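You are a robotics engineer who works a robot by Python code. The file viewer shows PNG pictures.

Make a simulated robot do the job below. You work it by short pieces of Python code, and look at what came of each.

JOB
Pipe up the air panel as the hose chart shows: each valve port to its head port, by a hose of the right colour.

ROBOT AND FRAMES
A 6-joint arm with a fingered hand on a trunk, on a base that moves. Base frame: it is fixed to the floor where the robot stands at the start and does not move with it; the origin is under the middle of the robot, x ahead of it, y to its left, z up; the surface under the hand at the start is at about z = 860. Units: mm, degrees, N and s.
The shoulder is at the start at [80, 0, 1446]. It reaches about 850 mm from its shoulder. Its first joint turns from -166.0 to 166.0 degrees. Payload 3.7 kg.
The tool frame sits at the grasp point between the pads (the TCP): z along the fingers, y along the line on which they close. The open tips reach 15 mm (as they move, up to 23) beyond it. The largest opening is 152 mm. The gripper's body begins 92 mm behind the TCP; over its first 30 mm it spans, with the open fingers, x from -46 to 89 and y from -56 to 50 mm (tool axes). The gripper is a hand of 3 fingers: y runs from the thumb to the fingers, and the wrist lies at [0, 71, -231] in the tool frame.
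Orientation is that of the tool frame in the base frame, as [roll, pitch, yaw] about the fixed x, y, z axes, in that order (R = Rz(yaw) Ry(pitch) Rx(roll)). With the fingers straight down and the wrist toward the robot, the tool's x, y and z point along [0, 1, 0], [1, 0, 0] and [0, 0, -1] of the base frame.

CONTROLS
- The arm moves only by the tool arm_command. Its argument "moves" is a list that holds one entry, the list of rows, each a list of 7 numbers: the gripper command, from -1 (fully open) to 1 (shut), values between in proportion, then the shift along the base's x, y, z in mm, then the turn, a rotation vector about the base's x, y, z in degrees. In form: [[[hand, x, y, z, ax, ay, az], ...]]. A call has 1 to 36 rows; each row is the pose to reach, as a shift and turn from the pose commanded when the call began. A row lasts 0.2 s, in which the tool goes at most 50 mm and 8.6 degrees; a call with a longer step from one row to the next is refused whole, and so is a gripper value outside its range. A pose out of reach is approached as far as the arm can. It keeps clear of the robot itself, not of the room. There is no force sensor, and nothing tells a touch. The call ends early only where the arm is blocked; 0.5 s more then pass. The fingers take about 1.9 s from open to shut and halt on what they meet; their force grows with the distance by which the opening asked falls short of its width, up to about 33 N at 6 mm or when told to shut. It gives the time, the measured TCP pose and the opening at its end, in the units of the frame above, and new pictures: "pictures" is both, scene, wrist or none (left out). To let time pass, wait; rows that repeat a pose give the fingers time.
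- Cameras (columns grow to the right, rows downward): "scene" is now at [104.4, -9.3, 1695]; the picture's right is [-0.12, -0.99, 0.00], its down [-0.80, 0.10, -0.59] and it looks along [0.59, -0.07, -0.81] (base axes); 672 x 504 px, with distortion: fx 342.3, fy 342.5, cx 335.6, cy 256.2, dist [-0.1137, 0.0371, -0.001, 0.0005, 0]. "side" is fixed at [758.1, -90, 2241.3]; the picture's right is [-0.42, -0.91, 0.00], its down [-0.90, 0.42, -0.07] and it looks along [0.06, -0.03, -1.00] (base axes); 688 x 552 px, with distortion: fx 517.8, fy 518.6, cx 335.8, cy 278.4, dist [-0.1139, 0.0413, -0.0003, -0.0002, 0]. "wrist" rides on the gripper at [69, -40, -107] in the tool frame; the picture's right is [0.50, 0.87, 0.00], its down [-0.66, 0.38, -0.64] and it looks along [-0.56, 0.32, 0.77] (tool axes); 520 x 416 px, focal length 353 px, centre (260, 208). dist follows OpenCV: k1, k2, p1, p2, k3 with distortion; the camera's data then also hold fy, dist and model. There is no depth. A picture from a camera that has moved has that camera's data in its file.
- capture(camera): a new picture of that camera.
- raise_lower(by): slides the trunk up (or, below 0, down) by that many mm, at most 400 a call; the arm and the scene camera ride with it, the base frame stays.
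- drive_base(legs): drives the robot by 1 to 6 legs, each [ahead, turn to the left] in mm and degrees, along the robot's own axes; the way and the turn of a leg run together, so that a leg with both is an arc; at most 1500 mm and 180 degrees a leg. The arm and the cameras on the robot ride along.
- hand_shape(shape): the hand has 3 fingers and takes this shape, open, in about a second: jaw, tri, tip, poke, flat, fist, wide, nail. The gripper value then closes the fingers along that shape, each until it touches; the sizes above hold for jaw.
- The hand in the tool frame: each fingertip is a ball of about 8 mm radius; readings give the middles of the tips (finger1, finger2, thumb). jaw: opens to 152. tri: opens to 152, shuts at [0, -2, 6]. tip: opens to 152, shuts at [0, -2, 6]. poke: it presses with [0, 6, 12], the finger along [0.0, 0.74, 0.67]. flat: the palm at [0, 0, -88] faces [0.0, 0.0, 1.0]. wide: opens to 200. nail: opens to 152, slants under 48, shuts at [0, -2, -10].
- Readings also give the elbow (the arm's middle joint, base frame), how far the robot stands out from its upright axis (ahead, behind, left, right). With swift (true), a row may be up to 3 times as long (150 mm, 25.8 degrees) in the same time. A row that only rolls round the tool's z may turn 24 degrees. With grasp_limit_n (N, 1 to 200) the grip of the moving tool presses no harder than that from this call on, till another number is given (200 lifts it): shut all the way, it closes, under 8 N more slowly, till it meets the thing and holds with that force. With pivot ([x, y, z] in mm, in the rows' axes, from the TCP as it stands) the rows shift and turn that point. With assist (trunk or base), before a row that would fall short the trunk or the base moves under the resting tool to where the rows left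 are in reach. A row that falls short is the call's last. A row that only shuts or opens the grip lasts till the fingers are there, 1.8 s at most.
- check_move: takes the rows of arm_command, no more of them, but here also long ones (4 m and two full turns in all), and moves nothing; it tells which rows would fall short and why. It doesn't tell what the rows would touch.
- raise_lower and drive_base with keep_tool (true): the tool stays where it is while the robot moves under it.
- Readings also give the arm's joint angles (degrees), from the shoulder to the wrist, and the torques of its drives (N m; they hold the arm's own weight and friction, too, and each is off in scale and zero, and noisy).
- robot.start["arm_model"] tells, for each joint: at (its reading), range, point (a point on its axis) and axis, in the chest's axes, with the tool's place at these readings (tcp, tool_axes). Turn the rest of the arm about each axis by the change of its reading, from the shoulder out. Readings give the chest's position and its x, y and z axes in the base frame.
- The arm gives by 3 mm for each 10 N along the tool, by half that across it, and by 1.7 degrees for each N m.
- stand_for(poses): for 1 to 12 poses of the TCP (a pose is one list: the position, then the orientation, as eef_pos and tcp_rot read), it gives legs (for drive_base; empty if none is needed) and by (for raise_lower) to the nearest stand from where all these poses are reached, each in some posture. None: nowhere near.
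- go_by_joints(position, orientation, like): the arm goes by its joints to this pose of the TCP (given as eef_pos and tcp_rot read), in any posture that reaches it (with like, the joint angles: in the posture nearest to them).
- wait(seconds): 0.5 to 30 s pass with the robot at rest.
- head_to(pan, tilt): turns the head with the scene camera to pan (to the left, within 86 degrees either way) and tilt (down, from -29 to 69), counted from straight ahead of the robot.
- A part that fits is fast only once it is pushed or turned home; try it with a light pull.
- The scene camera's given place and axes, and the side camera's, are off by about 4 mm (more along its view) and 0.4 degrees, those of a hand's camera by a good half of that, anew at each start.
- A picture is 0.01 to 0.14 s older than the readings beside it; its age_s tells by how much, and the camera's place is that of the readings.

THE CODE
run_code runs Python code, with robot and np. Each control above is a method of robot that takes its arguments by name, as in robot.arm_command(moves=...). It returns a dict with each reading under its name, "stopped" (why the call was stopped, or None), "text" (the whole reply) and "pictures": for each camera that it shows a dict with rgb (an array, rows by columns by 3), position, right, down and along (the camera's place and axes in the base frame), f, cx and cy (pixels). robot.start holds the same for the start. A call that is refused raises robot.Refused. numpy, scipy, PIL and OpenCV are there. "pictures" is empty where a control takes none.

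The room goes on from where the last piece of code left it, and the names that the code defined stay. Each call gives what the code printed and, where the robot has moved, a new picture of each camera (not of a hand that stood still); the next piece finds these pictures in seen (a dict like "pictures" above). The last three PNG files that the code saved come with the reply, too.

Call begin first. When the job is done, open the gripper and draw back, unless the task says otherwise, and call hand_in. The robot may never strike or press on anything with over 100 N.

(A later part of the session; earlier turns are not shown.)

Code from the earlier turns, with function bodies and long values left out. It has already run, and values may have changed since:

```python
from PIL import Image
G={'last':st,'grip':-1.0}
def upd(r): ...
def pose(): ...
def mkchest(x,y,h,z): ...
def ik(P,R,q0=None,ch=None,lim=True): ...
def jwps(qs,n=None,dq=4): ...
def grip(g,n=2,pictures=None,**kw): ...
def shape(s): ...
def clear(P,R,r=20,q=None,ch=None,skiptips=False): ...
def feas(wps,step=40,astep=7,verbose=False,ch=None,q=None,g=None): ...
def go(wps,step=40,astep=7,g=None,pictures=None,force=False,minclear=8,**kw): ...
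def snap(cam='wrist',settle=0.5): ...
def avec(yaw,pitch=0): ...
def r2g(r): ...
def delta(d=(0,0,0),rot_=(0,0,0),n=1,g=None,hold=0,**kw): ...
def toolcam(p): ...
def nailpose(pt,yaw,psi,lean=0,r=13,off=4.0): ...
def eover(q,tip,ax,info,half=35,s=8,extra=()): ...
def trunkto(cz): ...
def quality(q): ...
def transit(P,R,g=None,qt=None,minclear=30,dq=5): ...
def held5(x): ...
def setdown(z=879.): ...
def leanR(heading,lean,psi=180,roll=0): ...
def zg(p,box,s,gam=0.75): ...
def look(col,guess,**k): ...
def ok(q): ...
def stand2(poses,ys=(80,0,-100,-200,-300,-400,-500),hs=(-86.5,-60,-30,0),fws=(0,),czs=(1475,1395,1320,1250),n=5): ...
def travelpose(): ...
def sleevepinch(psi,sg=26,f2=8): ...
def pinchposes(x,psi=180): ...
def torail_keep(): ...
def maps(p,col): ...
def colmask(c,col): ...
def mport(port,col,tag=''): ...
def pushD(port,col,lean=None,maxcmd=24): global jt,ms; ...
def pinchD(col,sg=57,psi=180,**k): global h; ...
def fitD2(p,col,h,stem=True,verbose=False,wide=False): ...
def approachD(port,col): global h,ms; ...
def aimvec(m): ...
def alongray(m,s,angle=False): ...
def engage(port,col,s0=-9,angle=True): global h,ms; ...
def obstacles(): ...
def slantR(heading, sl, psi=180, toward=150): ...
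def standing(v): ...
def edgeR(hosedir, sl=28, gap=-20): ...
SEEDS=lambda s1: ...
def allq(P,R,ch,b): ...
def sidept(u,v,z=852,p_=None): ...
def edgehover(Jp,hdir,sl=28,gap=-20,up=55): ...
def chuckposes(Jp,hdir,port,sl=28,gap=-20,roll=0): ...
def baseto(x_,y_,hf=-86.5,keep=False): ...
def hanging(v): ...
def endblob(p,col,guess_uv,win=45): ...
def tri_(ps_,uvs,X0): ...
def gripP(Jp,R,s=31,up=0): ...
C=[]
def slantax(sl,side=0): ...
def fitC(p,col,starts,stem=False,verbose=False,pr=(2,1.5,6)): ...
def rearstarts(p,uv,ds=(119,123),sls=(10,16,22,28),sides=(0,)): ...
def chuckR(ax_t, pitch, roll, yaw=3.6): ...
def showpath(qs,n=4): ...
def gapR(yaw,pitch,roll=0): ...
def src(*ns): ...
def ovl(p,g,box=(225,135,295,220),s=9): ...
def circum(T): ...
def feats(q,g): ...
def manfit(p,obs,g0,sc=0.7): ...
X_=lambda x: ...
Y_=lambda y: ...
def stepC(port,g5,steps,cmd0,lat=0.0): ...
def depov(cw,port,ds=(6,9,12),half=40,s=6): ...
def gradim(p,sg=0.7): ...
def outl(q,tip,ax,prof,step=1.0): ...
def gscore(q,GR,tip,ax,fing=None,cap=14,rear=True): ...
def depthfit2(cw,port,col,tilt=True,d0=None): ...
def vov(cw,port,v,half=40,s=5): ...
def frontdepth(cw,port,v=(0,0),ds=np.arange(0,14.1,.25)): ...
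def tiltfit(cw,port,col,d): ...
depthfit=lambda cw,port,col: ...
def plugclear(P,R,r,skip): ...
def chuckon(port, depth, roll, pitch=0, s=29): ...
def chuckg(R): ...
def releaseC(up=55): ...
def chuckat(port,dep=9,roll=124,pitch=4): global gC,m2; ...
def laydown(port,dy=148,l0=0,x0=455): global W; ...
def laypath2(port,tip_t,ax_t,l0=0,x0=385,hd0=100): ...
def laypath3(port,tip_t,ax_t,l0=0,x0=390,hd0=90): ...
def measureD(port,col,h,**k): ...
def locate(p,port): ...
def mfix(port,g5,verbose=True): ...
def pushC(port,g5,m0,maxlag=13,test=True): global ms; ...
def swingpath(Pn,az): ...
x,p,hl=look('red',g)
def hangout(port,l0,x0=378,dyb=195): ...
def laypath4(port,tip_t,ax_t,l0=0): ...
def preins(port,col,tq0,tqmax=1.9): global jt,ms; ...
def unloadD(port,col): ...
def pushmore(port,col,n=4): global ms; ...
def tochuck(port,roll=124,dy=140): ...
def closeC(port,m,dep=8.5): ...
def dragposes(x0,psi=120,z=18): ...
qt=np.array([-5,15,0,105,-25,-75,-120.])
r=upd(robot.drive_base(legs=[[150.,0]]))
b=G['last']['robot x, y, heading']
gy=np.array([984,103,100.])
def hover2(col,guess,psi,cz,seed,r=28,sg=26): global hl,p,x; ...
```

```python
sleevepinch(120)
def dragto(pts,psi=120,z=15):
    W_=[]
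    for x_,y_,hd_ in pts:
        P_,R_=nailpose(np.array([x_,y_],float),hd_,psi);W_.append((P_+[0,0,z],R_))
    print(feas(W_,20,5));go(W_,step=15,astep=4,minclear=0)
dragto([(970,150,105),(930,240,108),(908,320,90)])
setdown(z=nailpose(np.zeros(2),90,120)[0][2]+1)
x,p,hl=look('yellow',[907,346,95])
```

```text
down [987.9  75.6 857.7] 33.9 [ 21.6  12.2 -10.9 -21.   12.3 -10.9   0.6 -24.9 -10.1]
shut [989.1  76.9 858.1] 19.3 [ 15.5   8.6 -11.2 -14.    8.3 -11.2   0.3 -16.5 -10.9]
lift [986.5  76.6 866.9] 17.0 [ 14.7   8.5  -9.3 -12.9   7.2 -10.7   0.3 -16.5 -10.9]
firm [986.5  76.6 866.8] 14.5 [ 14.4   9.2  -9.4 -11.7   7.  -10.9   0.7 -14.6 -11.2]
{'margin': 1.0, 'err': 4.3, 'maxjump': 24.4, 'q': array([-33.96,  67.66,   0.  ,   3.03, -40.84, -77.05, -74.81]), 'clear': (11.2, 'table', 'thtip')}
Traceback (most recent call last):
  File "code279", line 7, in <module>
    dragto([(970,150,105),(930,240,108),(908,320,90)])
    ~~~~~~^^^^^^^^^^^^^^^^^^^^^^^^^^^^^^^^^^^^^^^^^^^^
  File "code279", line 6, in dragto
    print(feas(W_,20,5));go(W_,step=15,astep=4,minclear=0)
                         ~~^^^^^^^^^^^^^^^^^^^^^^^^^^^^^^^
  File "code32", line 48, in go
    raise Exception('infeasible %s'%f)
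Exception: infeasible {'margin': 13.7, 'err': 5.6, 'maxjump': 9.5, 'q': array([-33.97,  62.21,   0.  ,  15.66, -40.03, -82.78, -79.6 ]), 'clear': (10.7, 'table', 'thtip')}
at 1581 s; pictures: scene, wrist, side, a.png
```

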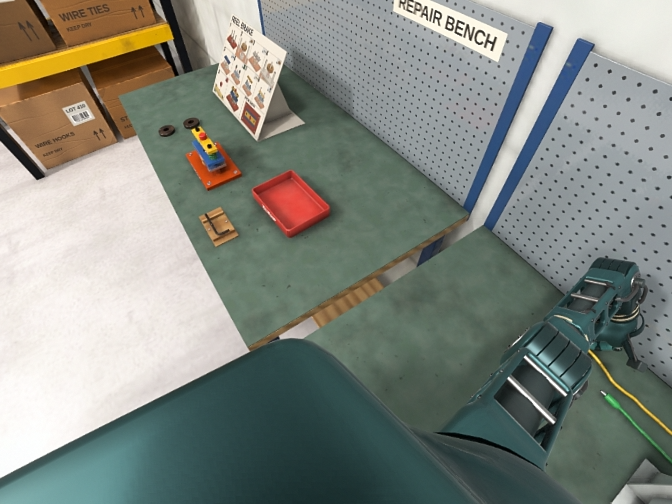

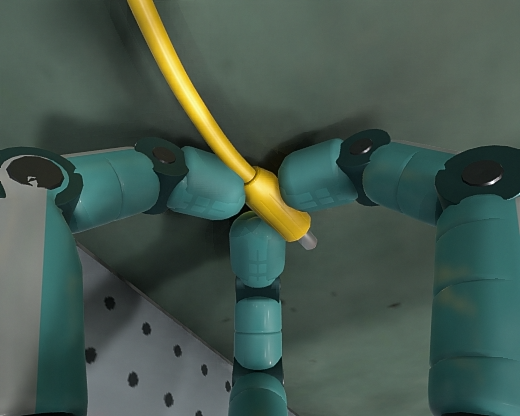

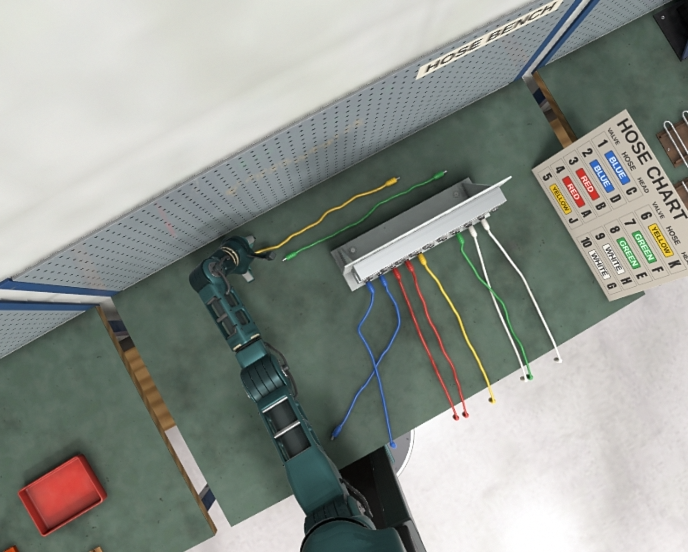

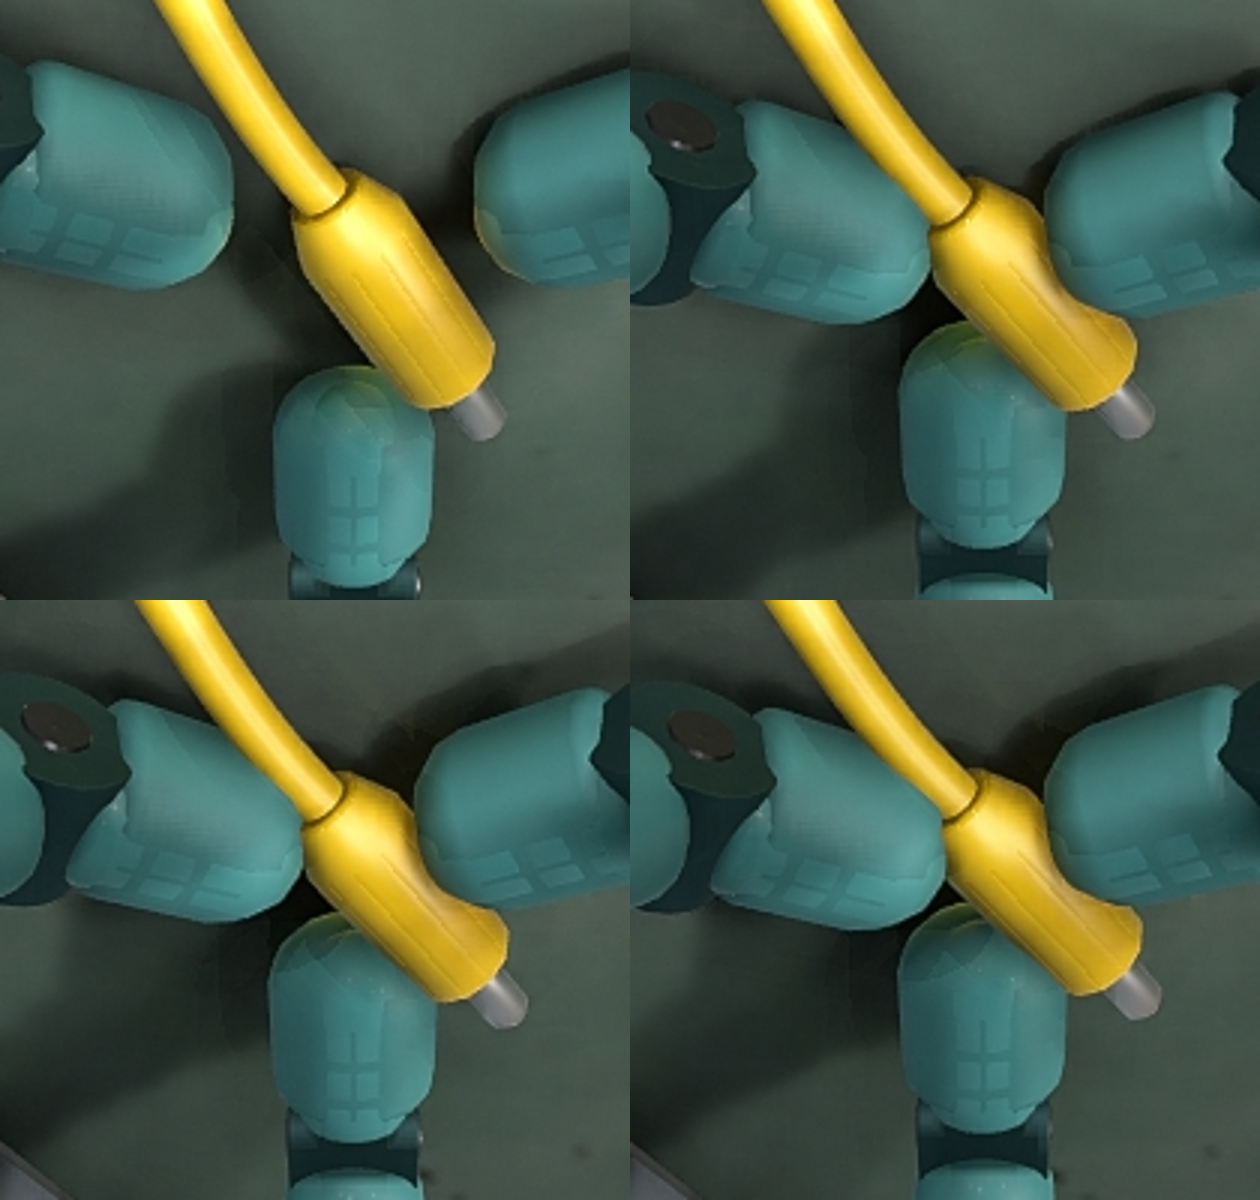

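```python
dragto([(965,150,105),(910,235,112),(878,312,92)])
setdown(z=nailpose(np.zeros(2),90,120)[0][2]+2)
x,p,hl=look('yellow',[877,338,97]);xy_=x.copy()
```

```text
{'margin': 19.9, 'err': 0.0, 'maxjump': 5.9, 'q': array([-35.05,  47.53,   0.  ,  47.  , -40.15, -95.06, -91.03]), 'clear': (11.2, 'table', 'thtip')}
plug [872.4 340.8  99.9] 0.091 0.93
at 1591 s; pictures: scene, wrist, side, b.png
```

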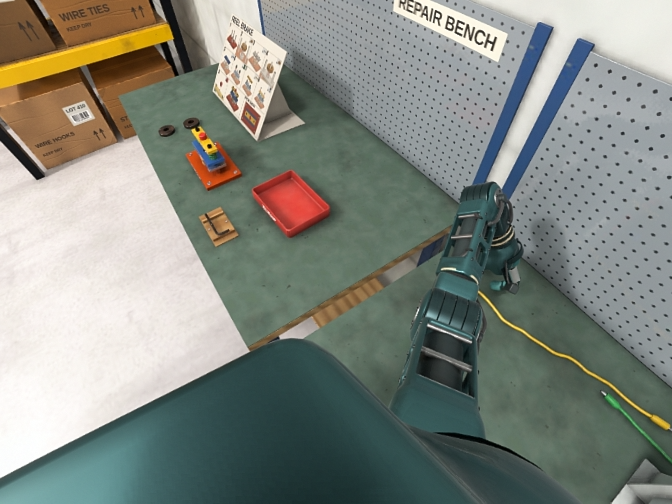

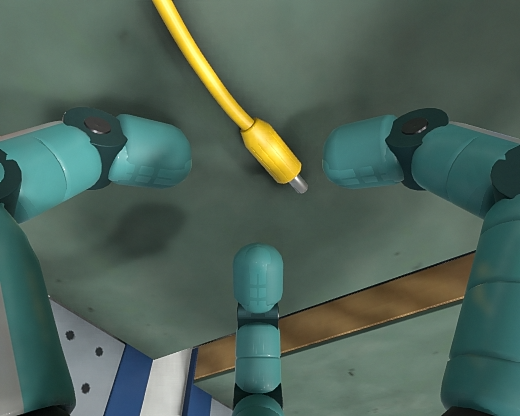

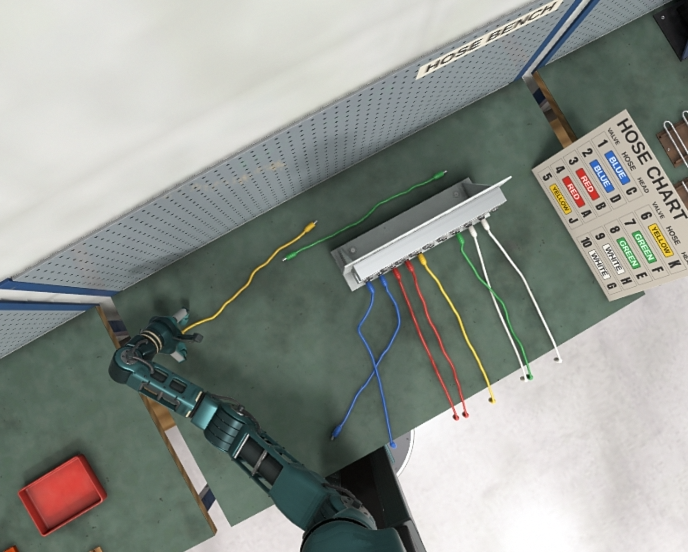

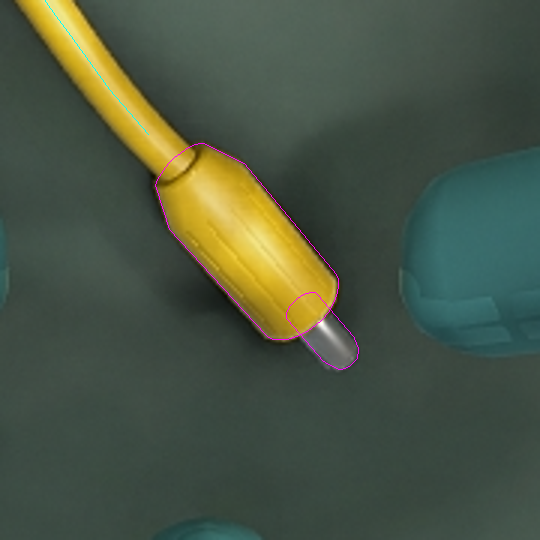

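```python
delta([0,0,25],n=2)
hover2('green',[944,-21,100.],120,1320,[7,47,0,57,-27,-75,-137.])
```

```text
(2.8, 'table', 'f1') (55.3, 'table', 'f1tip')
plug [941.5 -22.2  94.2] 0.101 0.89
[6.2, 41.5, 0.0, 68.4, -26.5, -79.6, -139.1]
at 1596 s; pictures: scene, wrist, side, b.png
```

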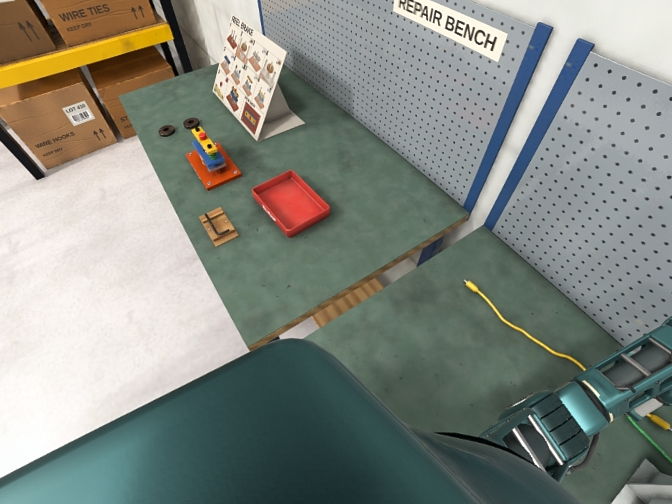

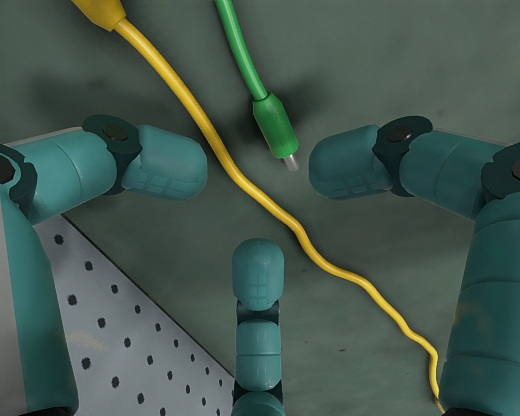

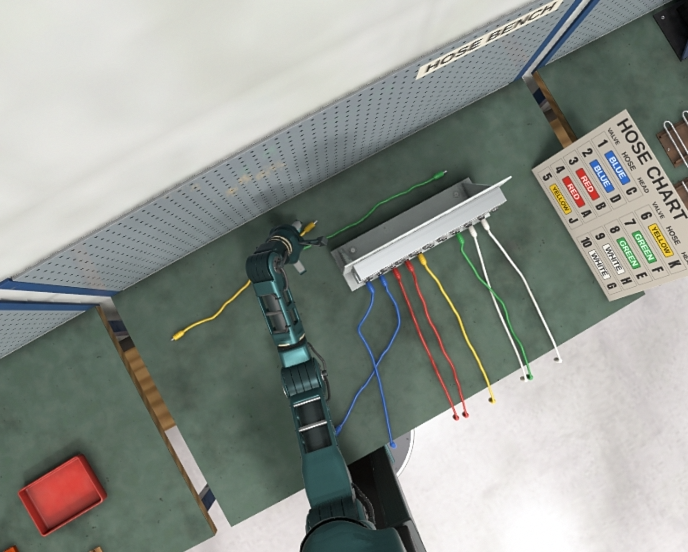

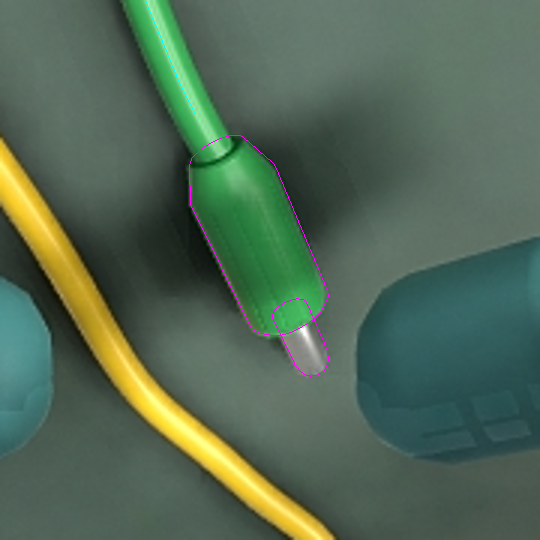

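```python
sleevepinch(120)
```

```text
down [948.7 -47.8 858.9] 33.7 [ 22.3  12.5 -10.2 -21.8  13.9 -10.   -0.2 -25.2 -10.4]
shut [949.2 -45.7 858.2] 18.8 [ 13.7   8.1 -10.2 -17.2  10.4 -10.   -0.2 -16.6  -9.9]
lift [948.  -49.2 869. ] 18.2 [ 13.7   8.1 -10.2 -16.3   8.9 -10.    0.  -16.6 -10.1]
firm [948.  -49.2 869. ] 17.8 [ 13.7   8.1 -10.2 -16.3   8.9 -10.    0.5 -15.8 -11. ]
at 1603 s; pictures: scene, wrist, side, a.png
```

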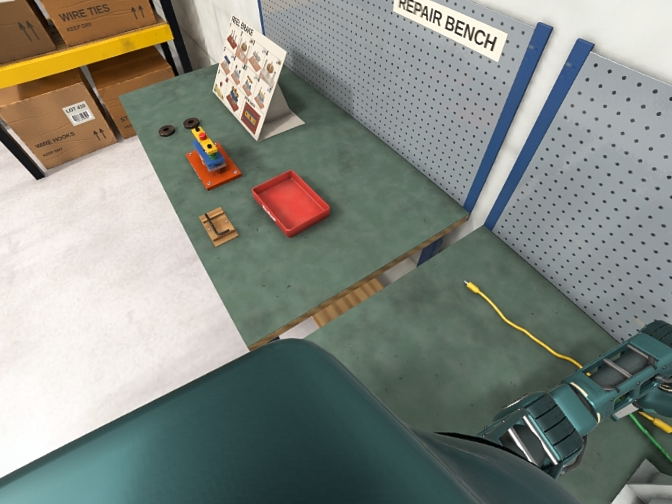

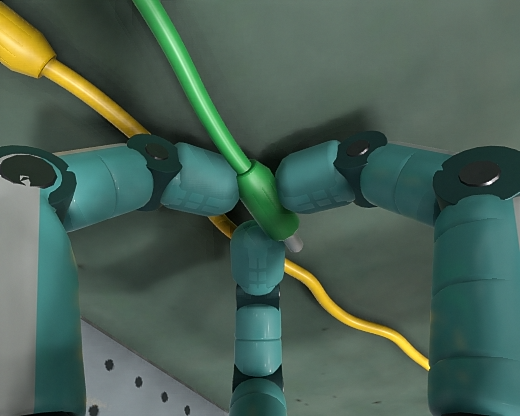

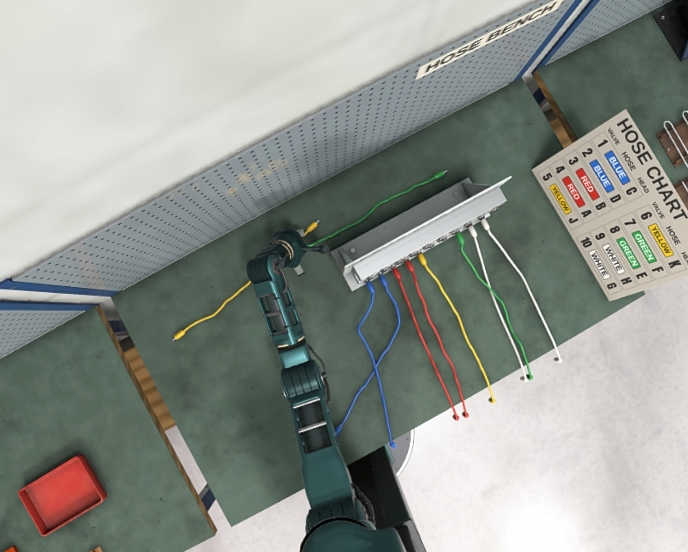

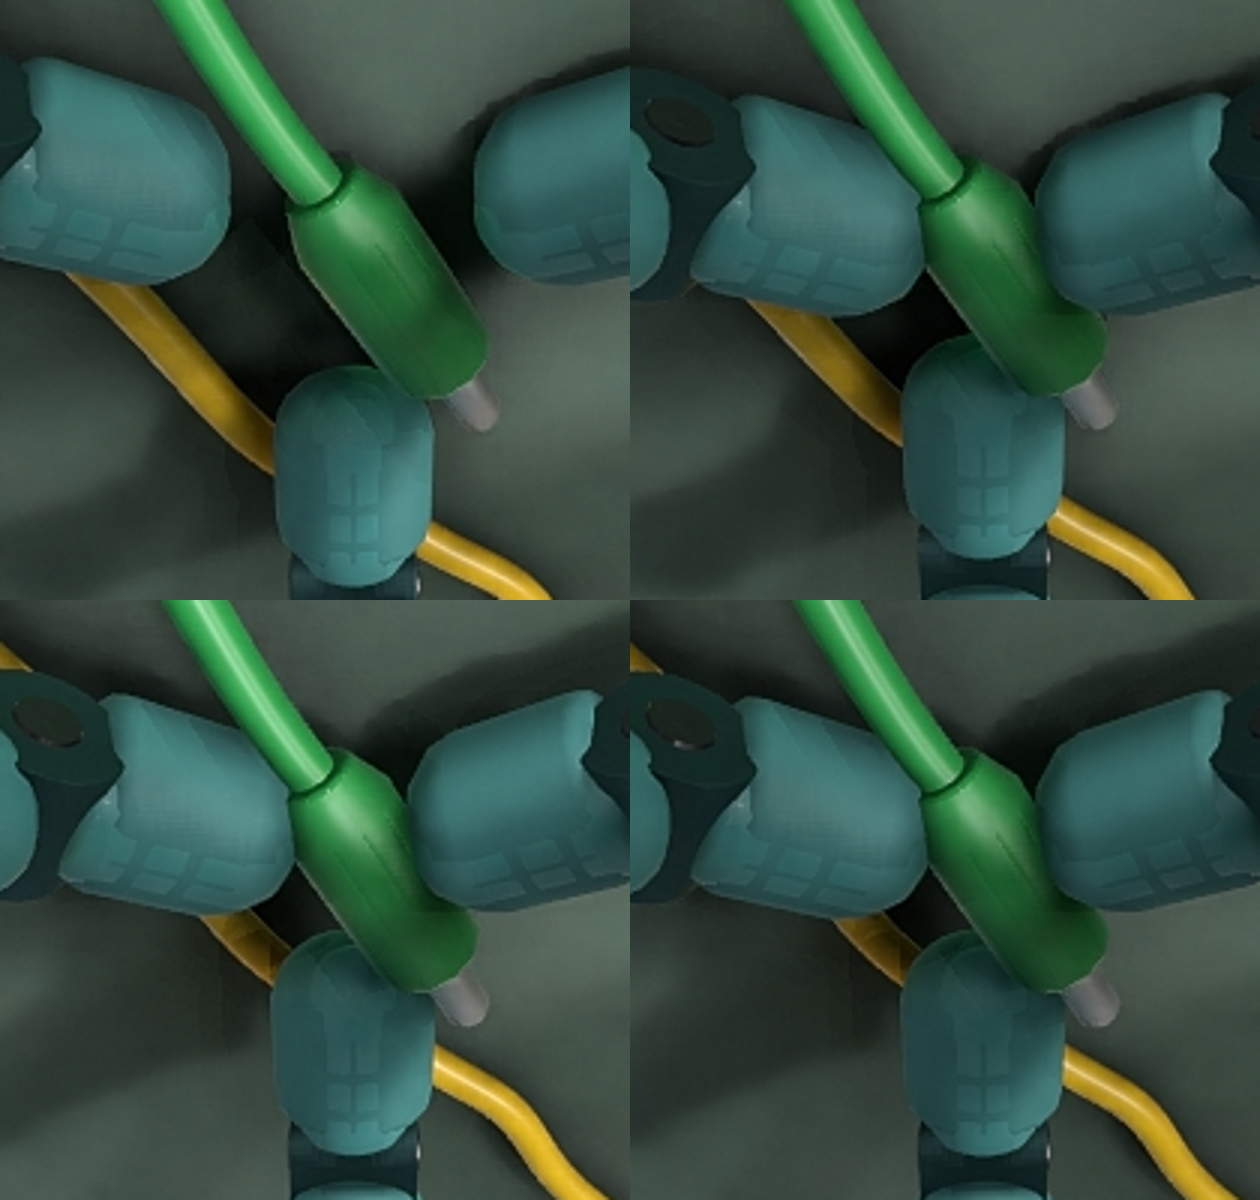

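```python
dragto([(930,40,100),(880,150,112),(810,260,110),(788,348,92)])
setdown(z=nailpose(np.zeros(2),90,120)[0][2]+2)
x,p,hl=look('green',[784,375,98]);xg_=x.copy()
```

```text
{'margin': 5.5, 'err': 0.0, 'maxjump': 5.6, 'q': array([ -44.59,   36.41,    0.  ,   69.13,  -41.85, -109.52,  -91.13]), 'clear': (12.6, 'table', 'f2tip')}
plug [784.5 373.1  96.3] 0.125 0.9
at 1614 s; pictures: scene, wrist, side, b.png
```

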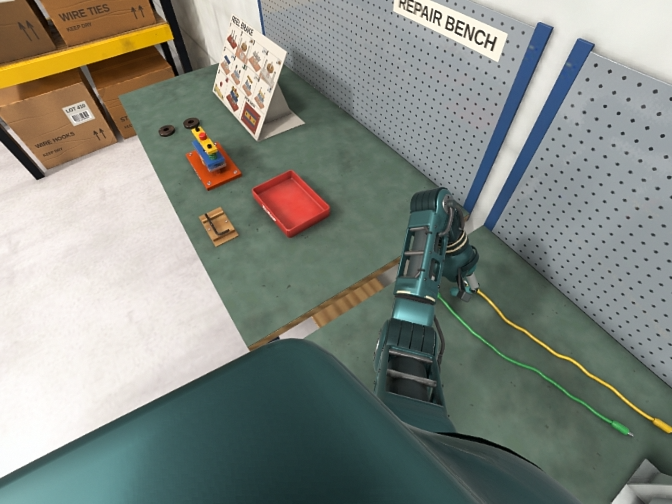

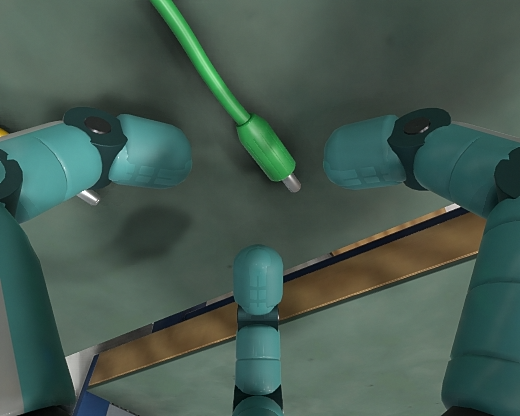

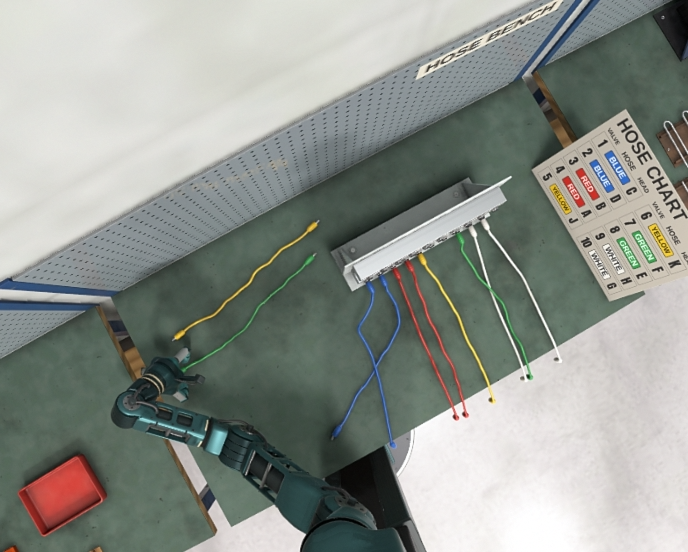

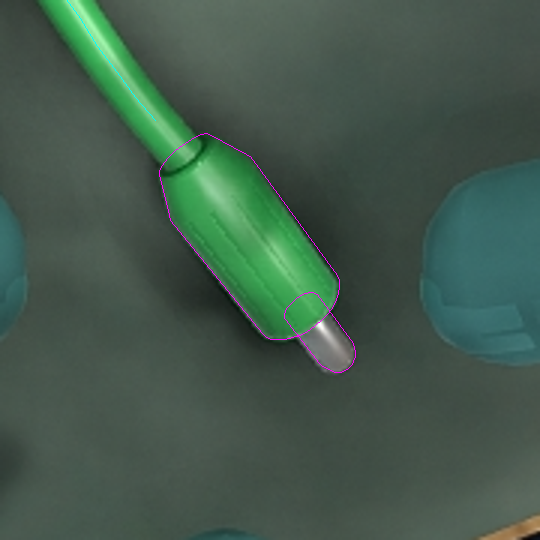

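```python
delta([0,0,20],n=2)
for cz in (1440,1395):
    b=G['last']['robot x, y, heading'];ch=mkchest(b[0],b[1],b[2],cz)
    print(cz,[(ik(P_,R_,[-35,35,0,60,-20,-80,-150],ch)[0].round(),round(ik(P_,R_,[-35,35,0,60,-20,-80,-150],ch)[1],1)) for P_,R_ in pinchposes(xg_)])
trunkto(1395)
hover2('green',xg_,180,1395,[-35,35,0,60,-20,-80,-150.],r=34,sg=40)
pinchD('green')
h,info=fitD2(C[-1],'green',[-14,-7,-9.7,187,1],wide=True);print(h.round(1),round(info['rms'],2),info['n'],held5(h))
Image.fromarray(eover(toolcam(C[-1]),*held5(h),info,half=45,s=6)).save('/tmp/b.png')
```

```text
1440 [(array([ -40.,   19.,    0.,   82.,  -22.,  -67., -144.]), np.float64(0.0)), (array([ -38.,   17.,    0.,   72.,  -24.,  -56., -141.]), np.float64(0.0))]
1395 [(array([ -40.,   20.,    0.,   90.,  -21.,  -76., -148.]), np.float64(0.0)), (array([ -38.,   17.,    0.,   82.,  -21.,  -65., -146.]), np.float64(0.0))]
(2.8, 'table', 'f1') (38.3, 'table', 'f1tip')
plug [786.1 374.7  96. ] 0.151 0.85
[-40.0, 20.0, 0.0, 90.2, -21.3, -75.9, -147.9]
[792.51 318.08 865.5 ] [792.06 318.03 865.5 ] 96.79028728282117
down [788.7 317.4 857.7] 24.1 [ 17.6   9.9 -10.  -16.9  10.6  -9.8  -0.1 -20.8 -10.7]
shut [790.4 320.  858.5] 7.8 [ 10.    6.2  -9.8  -8.    4.5 -10.2   0.1 -12.7 -10. ]
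lift [787.6 316.8 866.9] 7.4 [ 10.    6.2  -9.8  -8.    4.5 -10.2   0.1 -12.7 -10. ]
lift [787.9 318.3 892. ] 6.9 [ 10.    6.2  -9.8  -8.    4.5 -10.2   0.1 -12.7 -10. ]
firm [787.8 318.2 891.9] 6.1 [  9.2   4.6  -9.9  -8.7   5.1 -11.3   0.  -12.1  -9.4]
[-13.5  -9.6  -9.7 181.    5. ] 0.5 72
[-13.4  -8.8  -9.7 190.5  -5. ] 0.43 151 (array([-54.52, -16.42, -13.39]), array([-0.98, -0.18, -0.09]))
at 1630 s; pictures: scene, wrist, side, b.png, a.png, b.png
```

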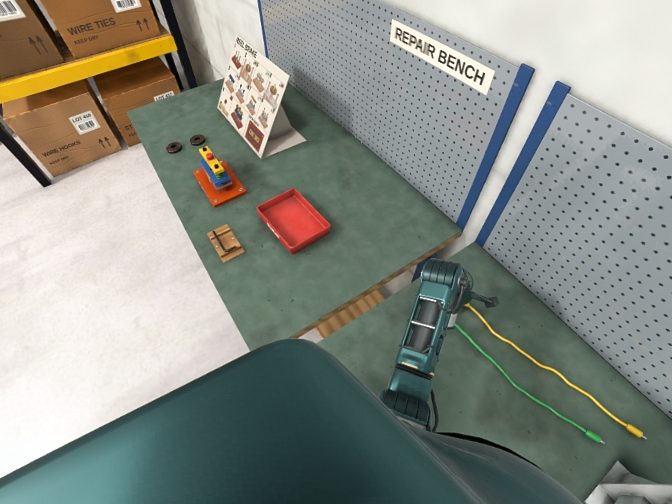

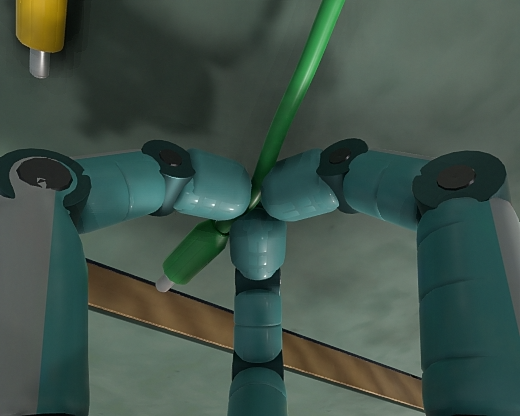

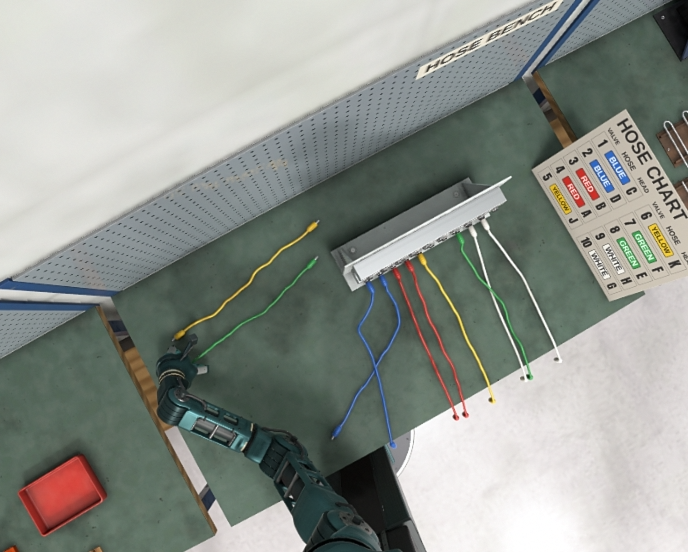

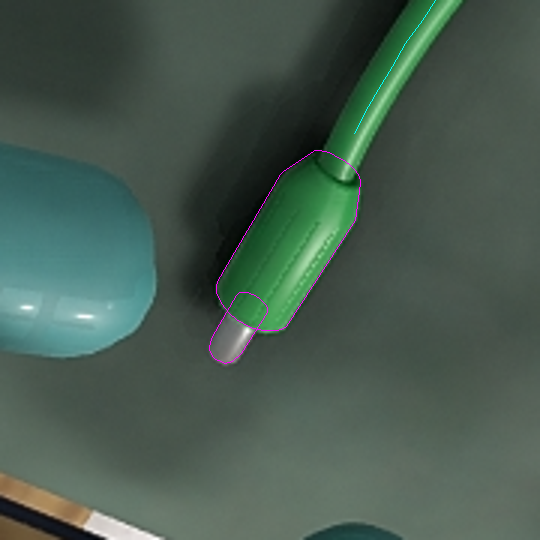

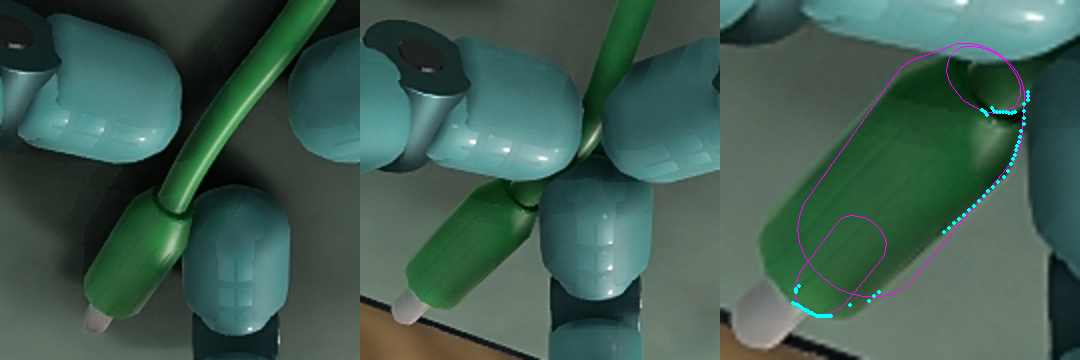

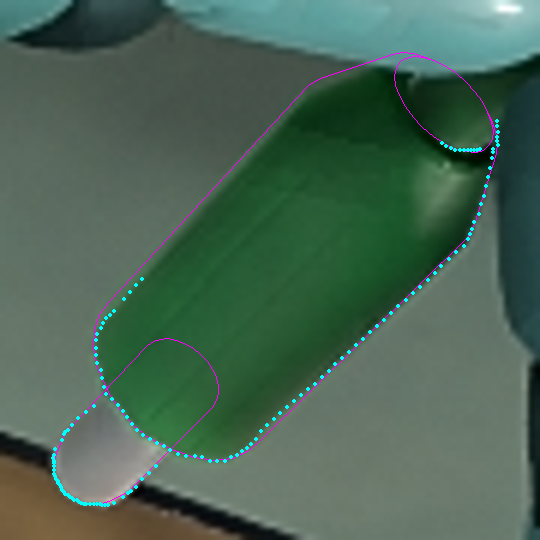

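```python
trunkto(1475)
go([([780,290,1060],leanR(92,18))],step=25,astep=6)
r=upd(robot.drive_base(legs=[[-128.,0]],keep_tool=True));G['fw']=0;print(r['stopped'],G['last']['robot x, y, heading'],pose()[0])
W=[([770,250,1160],leanR(90,35)),([710,170,1260],leanR(90,60)),([640,90,1365],leanR(85,88))]
print(feas(W,25,6));go(W,step=25,astep=6)
torail_keep()
hangout('7',-25)
```

```text
None [193.4, 67.4, -0.8] [ 777.6  286.9 1062.2]
{'margin': 15.0, 'err': 0.0, 'maxjump': 5.5, 'q': array([  35.36,   23.73,    0.  ,  122.48,   81.58,  -86.26, -124.63]), 'clear': (216.4, 'table', 'f1')}
{'margin': 10.6, 'err': 0.0, 'maxjump': 4.0, 'q': array([   1.67,   15.06,    0.  ,  131.49,  112.68, -104.39, -120.75]), 'clear': (238.8, 'table', 'elbow')}
[ 373.8 -471.1 1350.1] [208.9, -282.4, -87.1]
at 1663 s; pictures: scene, wrist, side, a.png
```

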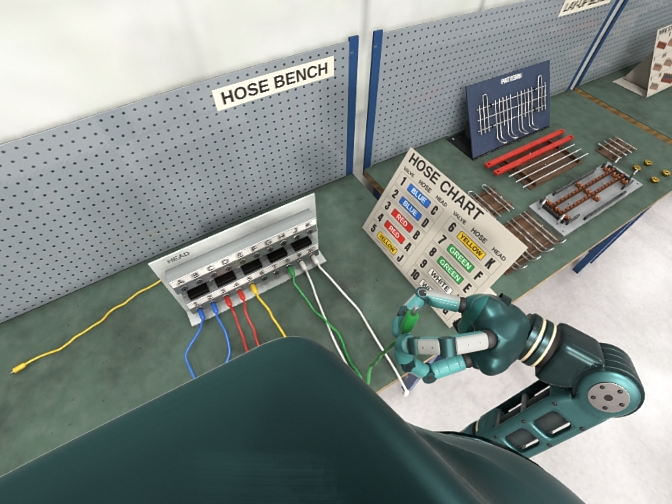

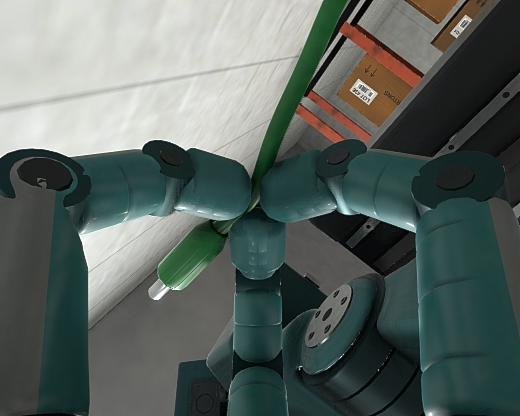

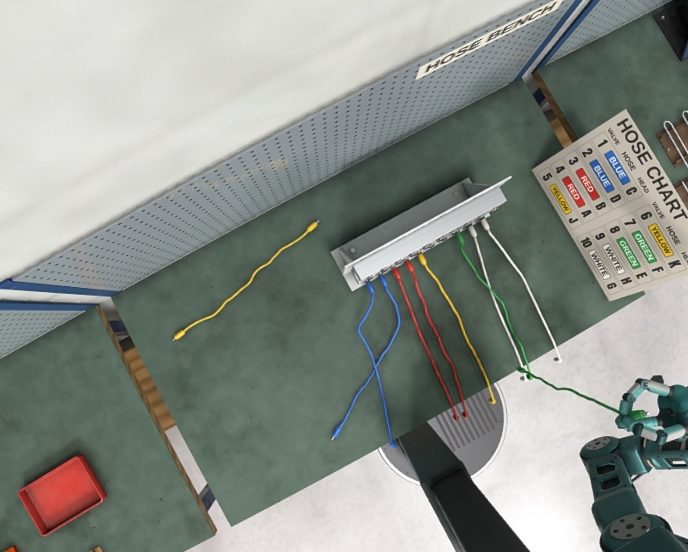

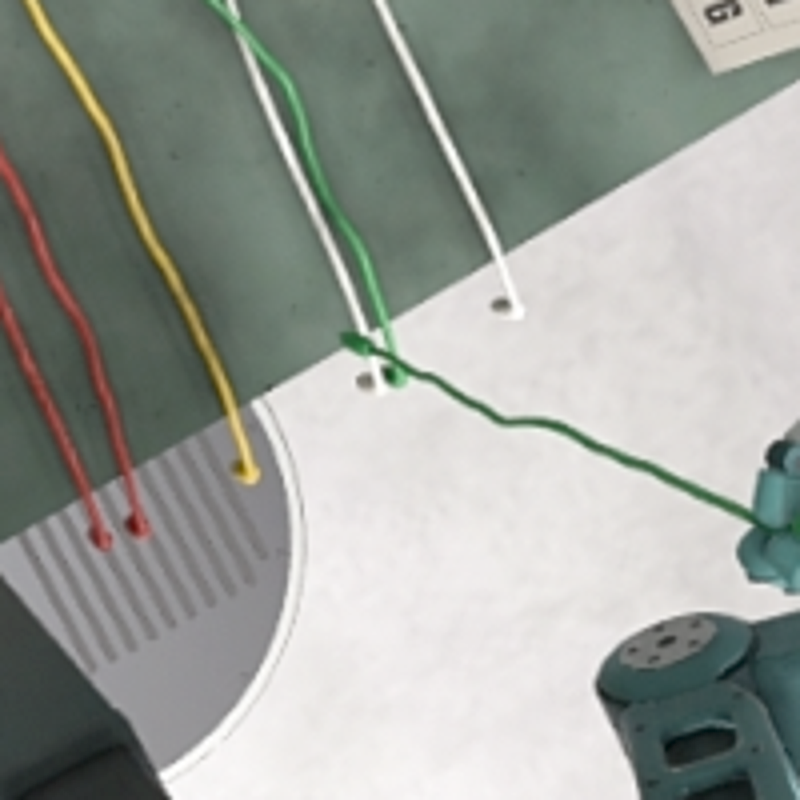

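```python
print(sidept(520,369,z=920))
Wn=[(pose()[0]+[-36,-8,0],leanR(57,90))];print(feas(Wn,10,4));go(Wn,step=6,astep=3);upd(robot.wait(seconds=1));trunkto(1395);ps=snap('side',0.8)
Image.fromarray(zg(ps,(430,290,630,490),4)).save('/tmp/a.png')
tip_t,ax_t=held5(np.r_[h[:4],1.])
W=laypath4('7',tip_t,ax_t,-20);print(feas(W,20,5))
```

```text
[ 425.2  -458.05  920.  ]
{'margin': 9.7, 'err': 0.0, 'maxjump': 3.6, 'q': array([  15.57,   12.75,    0.  ,  134.91,  115.61, -105.3 , -118.82]), 'clear': (282.0, 'table', 'elbow')}
{'margin': 5.4, 'err': 0.0, 'maxjump': 10.2, 'q': array([ -87.7 ,   29.77,    0.  ,   75.17,  -38.69,  -92.29, -109.12]), 'clear': (60.5, 'headfit', 'palm')}
at 1670 s; pictures: scene, wrist, side, a.png
```

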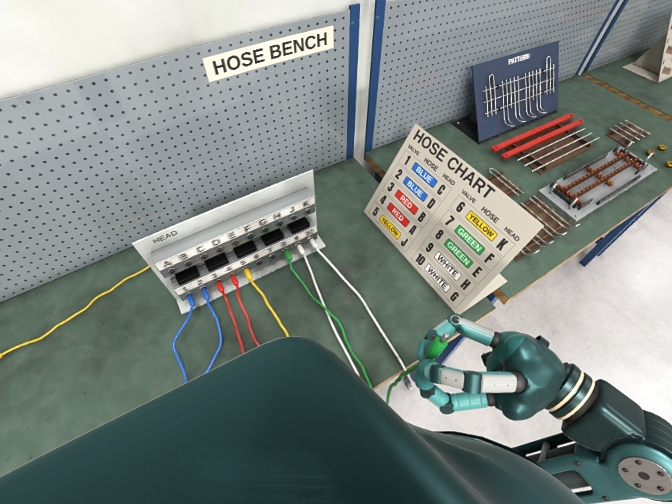

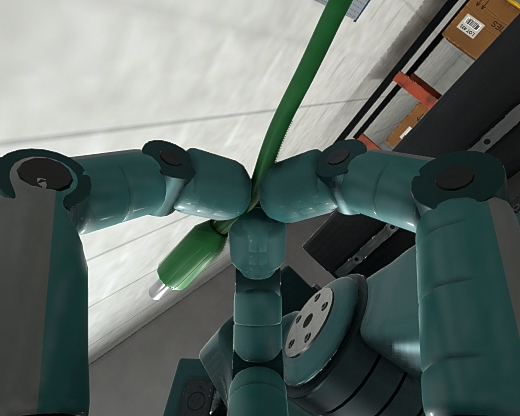

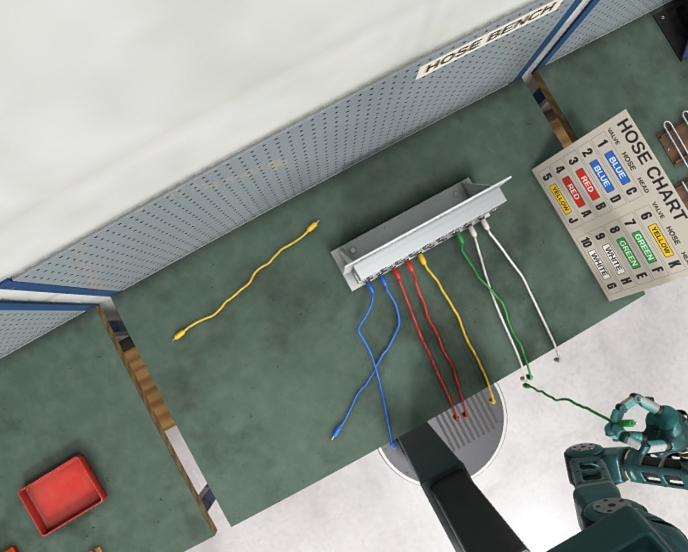

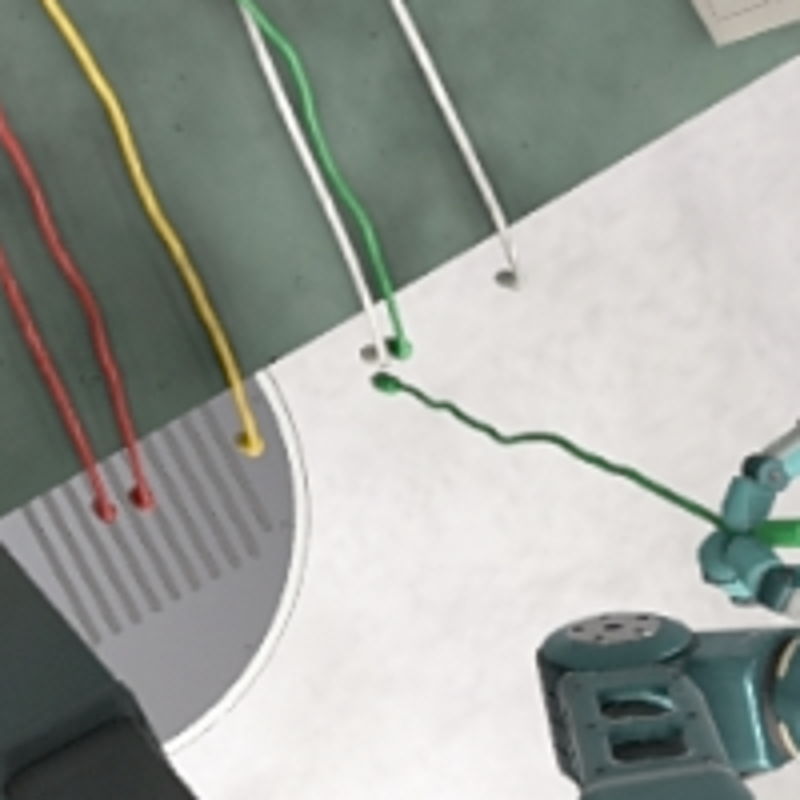

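```python
Wn=[(pose()[0]+[0,35,0],pose()[1])];print(feas(Wn,10,4));go(Wn,step=6,astep=3);upd(robot.wait(seconds=0.7))
W=laypath4('7',tip_t,ax_t,12);print(feas(W,20,5));go(W,step=18,astep=4.5)
pb_=snap();h,info=fitD2(pb_,'green',h,wide=True);print(h.round(1),round(info['rms'],2),info['n'])
Image.fromarray(eover(toolcam(pb_),*held5(h),info,half=45,s=6)).save('/tmp/b.png')
approachD('7','green');print(clear(*pose(),10))
```

```text
{'margin': 5.2, 'err': 0.0, 'maxjump': 1.7, 'q': array([  17.91,    8.2 ,    0.  ,  141.83,  118.15, -105.2 , -115.92]), 'clear': (223.5, 'table', 'elbow')}
{'margin': 3.1, 'err': 0.0, 'maxjump': 10.1, 'q': array([ -87.7 ,   29.75,    0.  ,   75.2 ,  -38.69,  -92.3 , -109.13]), 'clear': (60.5, 'headfit', 'palm')}
[-13.6  -9.   -9.7 192.5  -7.4] 0.43 154
 dlu [-51.6   1.1  12.4] s -46.5 perp [-16.6  13.4 -14.1] ang [-2.4  8.5] h  sh [0. 0.] ['6', '7'] [-0.4  4.5 -0.9] tq6 0.47
 dlu [-21.5   0.6  -0.4] s -15.9 perp [-9.8  5.  -9.5] ang [-0.   8.4] h  sh [0. 0.] ['6', '7'] [-0.1  2.8  0.1] tq6 0.57
 dlu [-11.7  -5.1  10.6] s -16.5 perp [0.9 0.2 1.2] ang [-0.3 10.6] h [-12.8  -9.3  -9.7 192.8  -9.6] sh [0. 0.] 0.98 [-0.5  3.6 -0.4] tq6 0.44
 dlu [-5.3 -2.2  4.2] s -7.1 perp [0.1 0.1 0.2] ang [0.7 8.3] h [-13.5  -9.3  -9.7 192.2  -7.6] sh [0. 0.] 0.96 [-0.5  4.  -0. ] tq6 0.48
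 dlu [-5.  -2.2  4.4] s -7.0 perp [0.2 0.1 0.4] ang [0.6 8.3] h  sh [-0.  -0.1] 0.94 [-0.4  2.9  2.2] tq6 0.43
 dlu [-2.2 -0.3  2.3] s -3.0 perp [0.1 0.7 0.6] ang [0.7 8.3] h  sh [-0.  -0.1] 0.95 [-0.4  3.3 -0.6] tq6 0.53
 dlu [ 0.9  0.  -0. ] s 0.7 perp [ 0.4 -0.2  0.4] ang [0.6 8.3] h  sh [ 0.1 -0. ] 0.96 [-0.4  2.8 -1.3] tq6 0.43
 dlu [ 0.6  0.5 -0.1] s 0.6 perp [0.1 0.3 0.3] ang [0.6 8.2] h  sh [-0.7  0.2] 0.95 [-0.4  2.2  0.1] tq6 0.44
 dlu [ 1.8  0.6 -0.3] s 1.7 perp [0.5 0.1 0.7] ang [0.7 8.3] h  sh [-1.8  0.3] 0.95 [-0.5  3.7  0. ] tq6 0.66
(9.4, 'headfit', 'palm')
at 1694 s; pictures: scene, wrist, side, b.png, a.png
```

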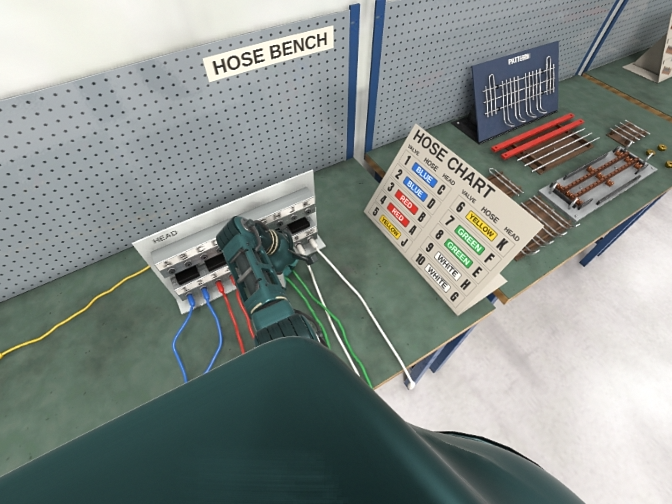

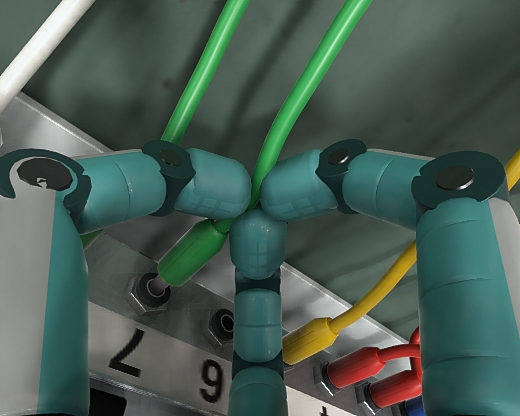

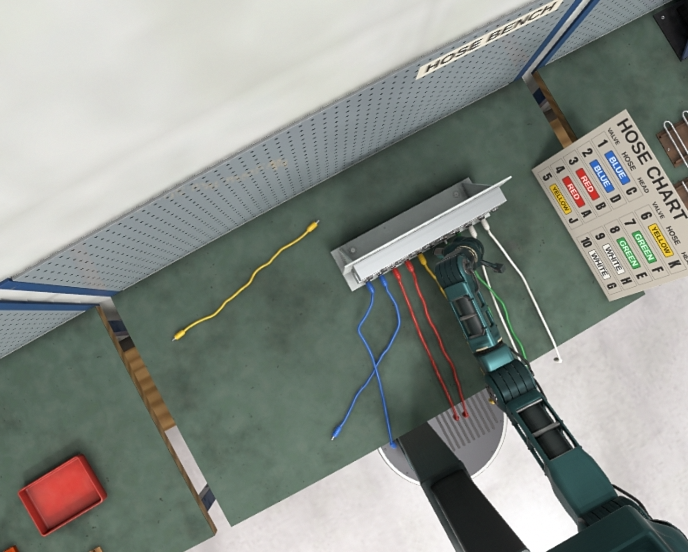

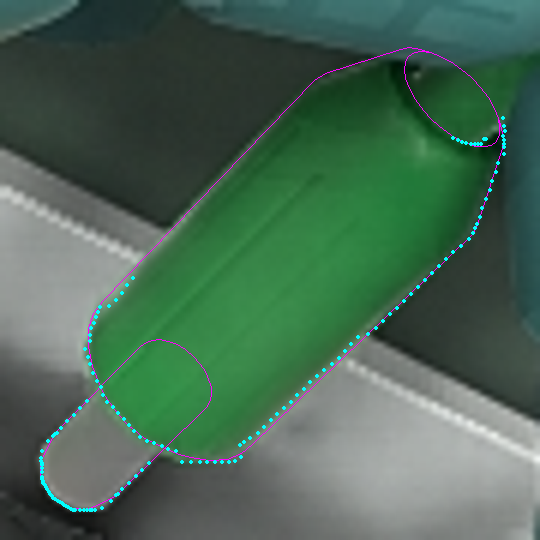

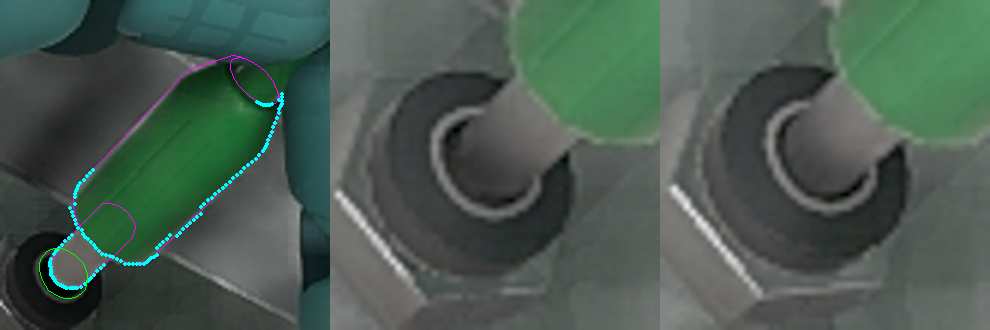

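```python
print(preins('7','green',0.47))
```

```text
depth 10.5 hand [ 2.3  0.2 -6.4] trk 0.96 clr 9.2 tq [3.74, -0.47, 0.6, 0.34] 5.2
cmd 2.0 depth 10.5 hand [ 4.3  0.5 -6.3] trk 0.95 clr 7.1 tq [3.96, -0.62, 1.09, 0.38] 5.0
(10.5, 0.6200000000000001)
at 1697 s; pictures: scene, wrist, side, a.png
```

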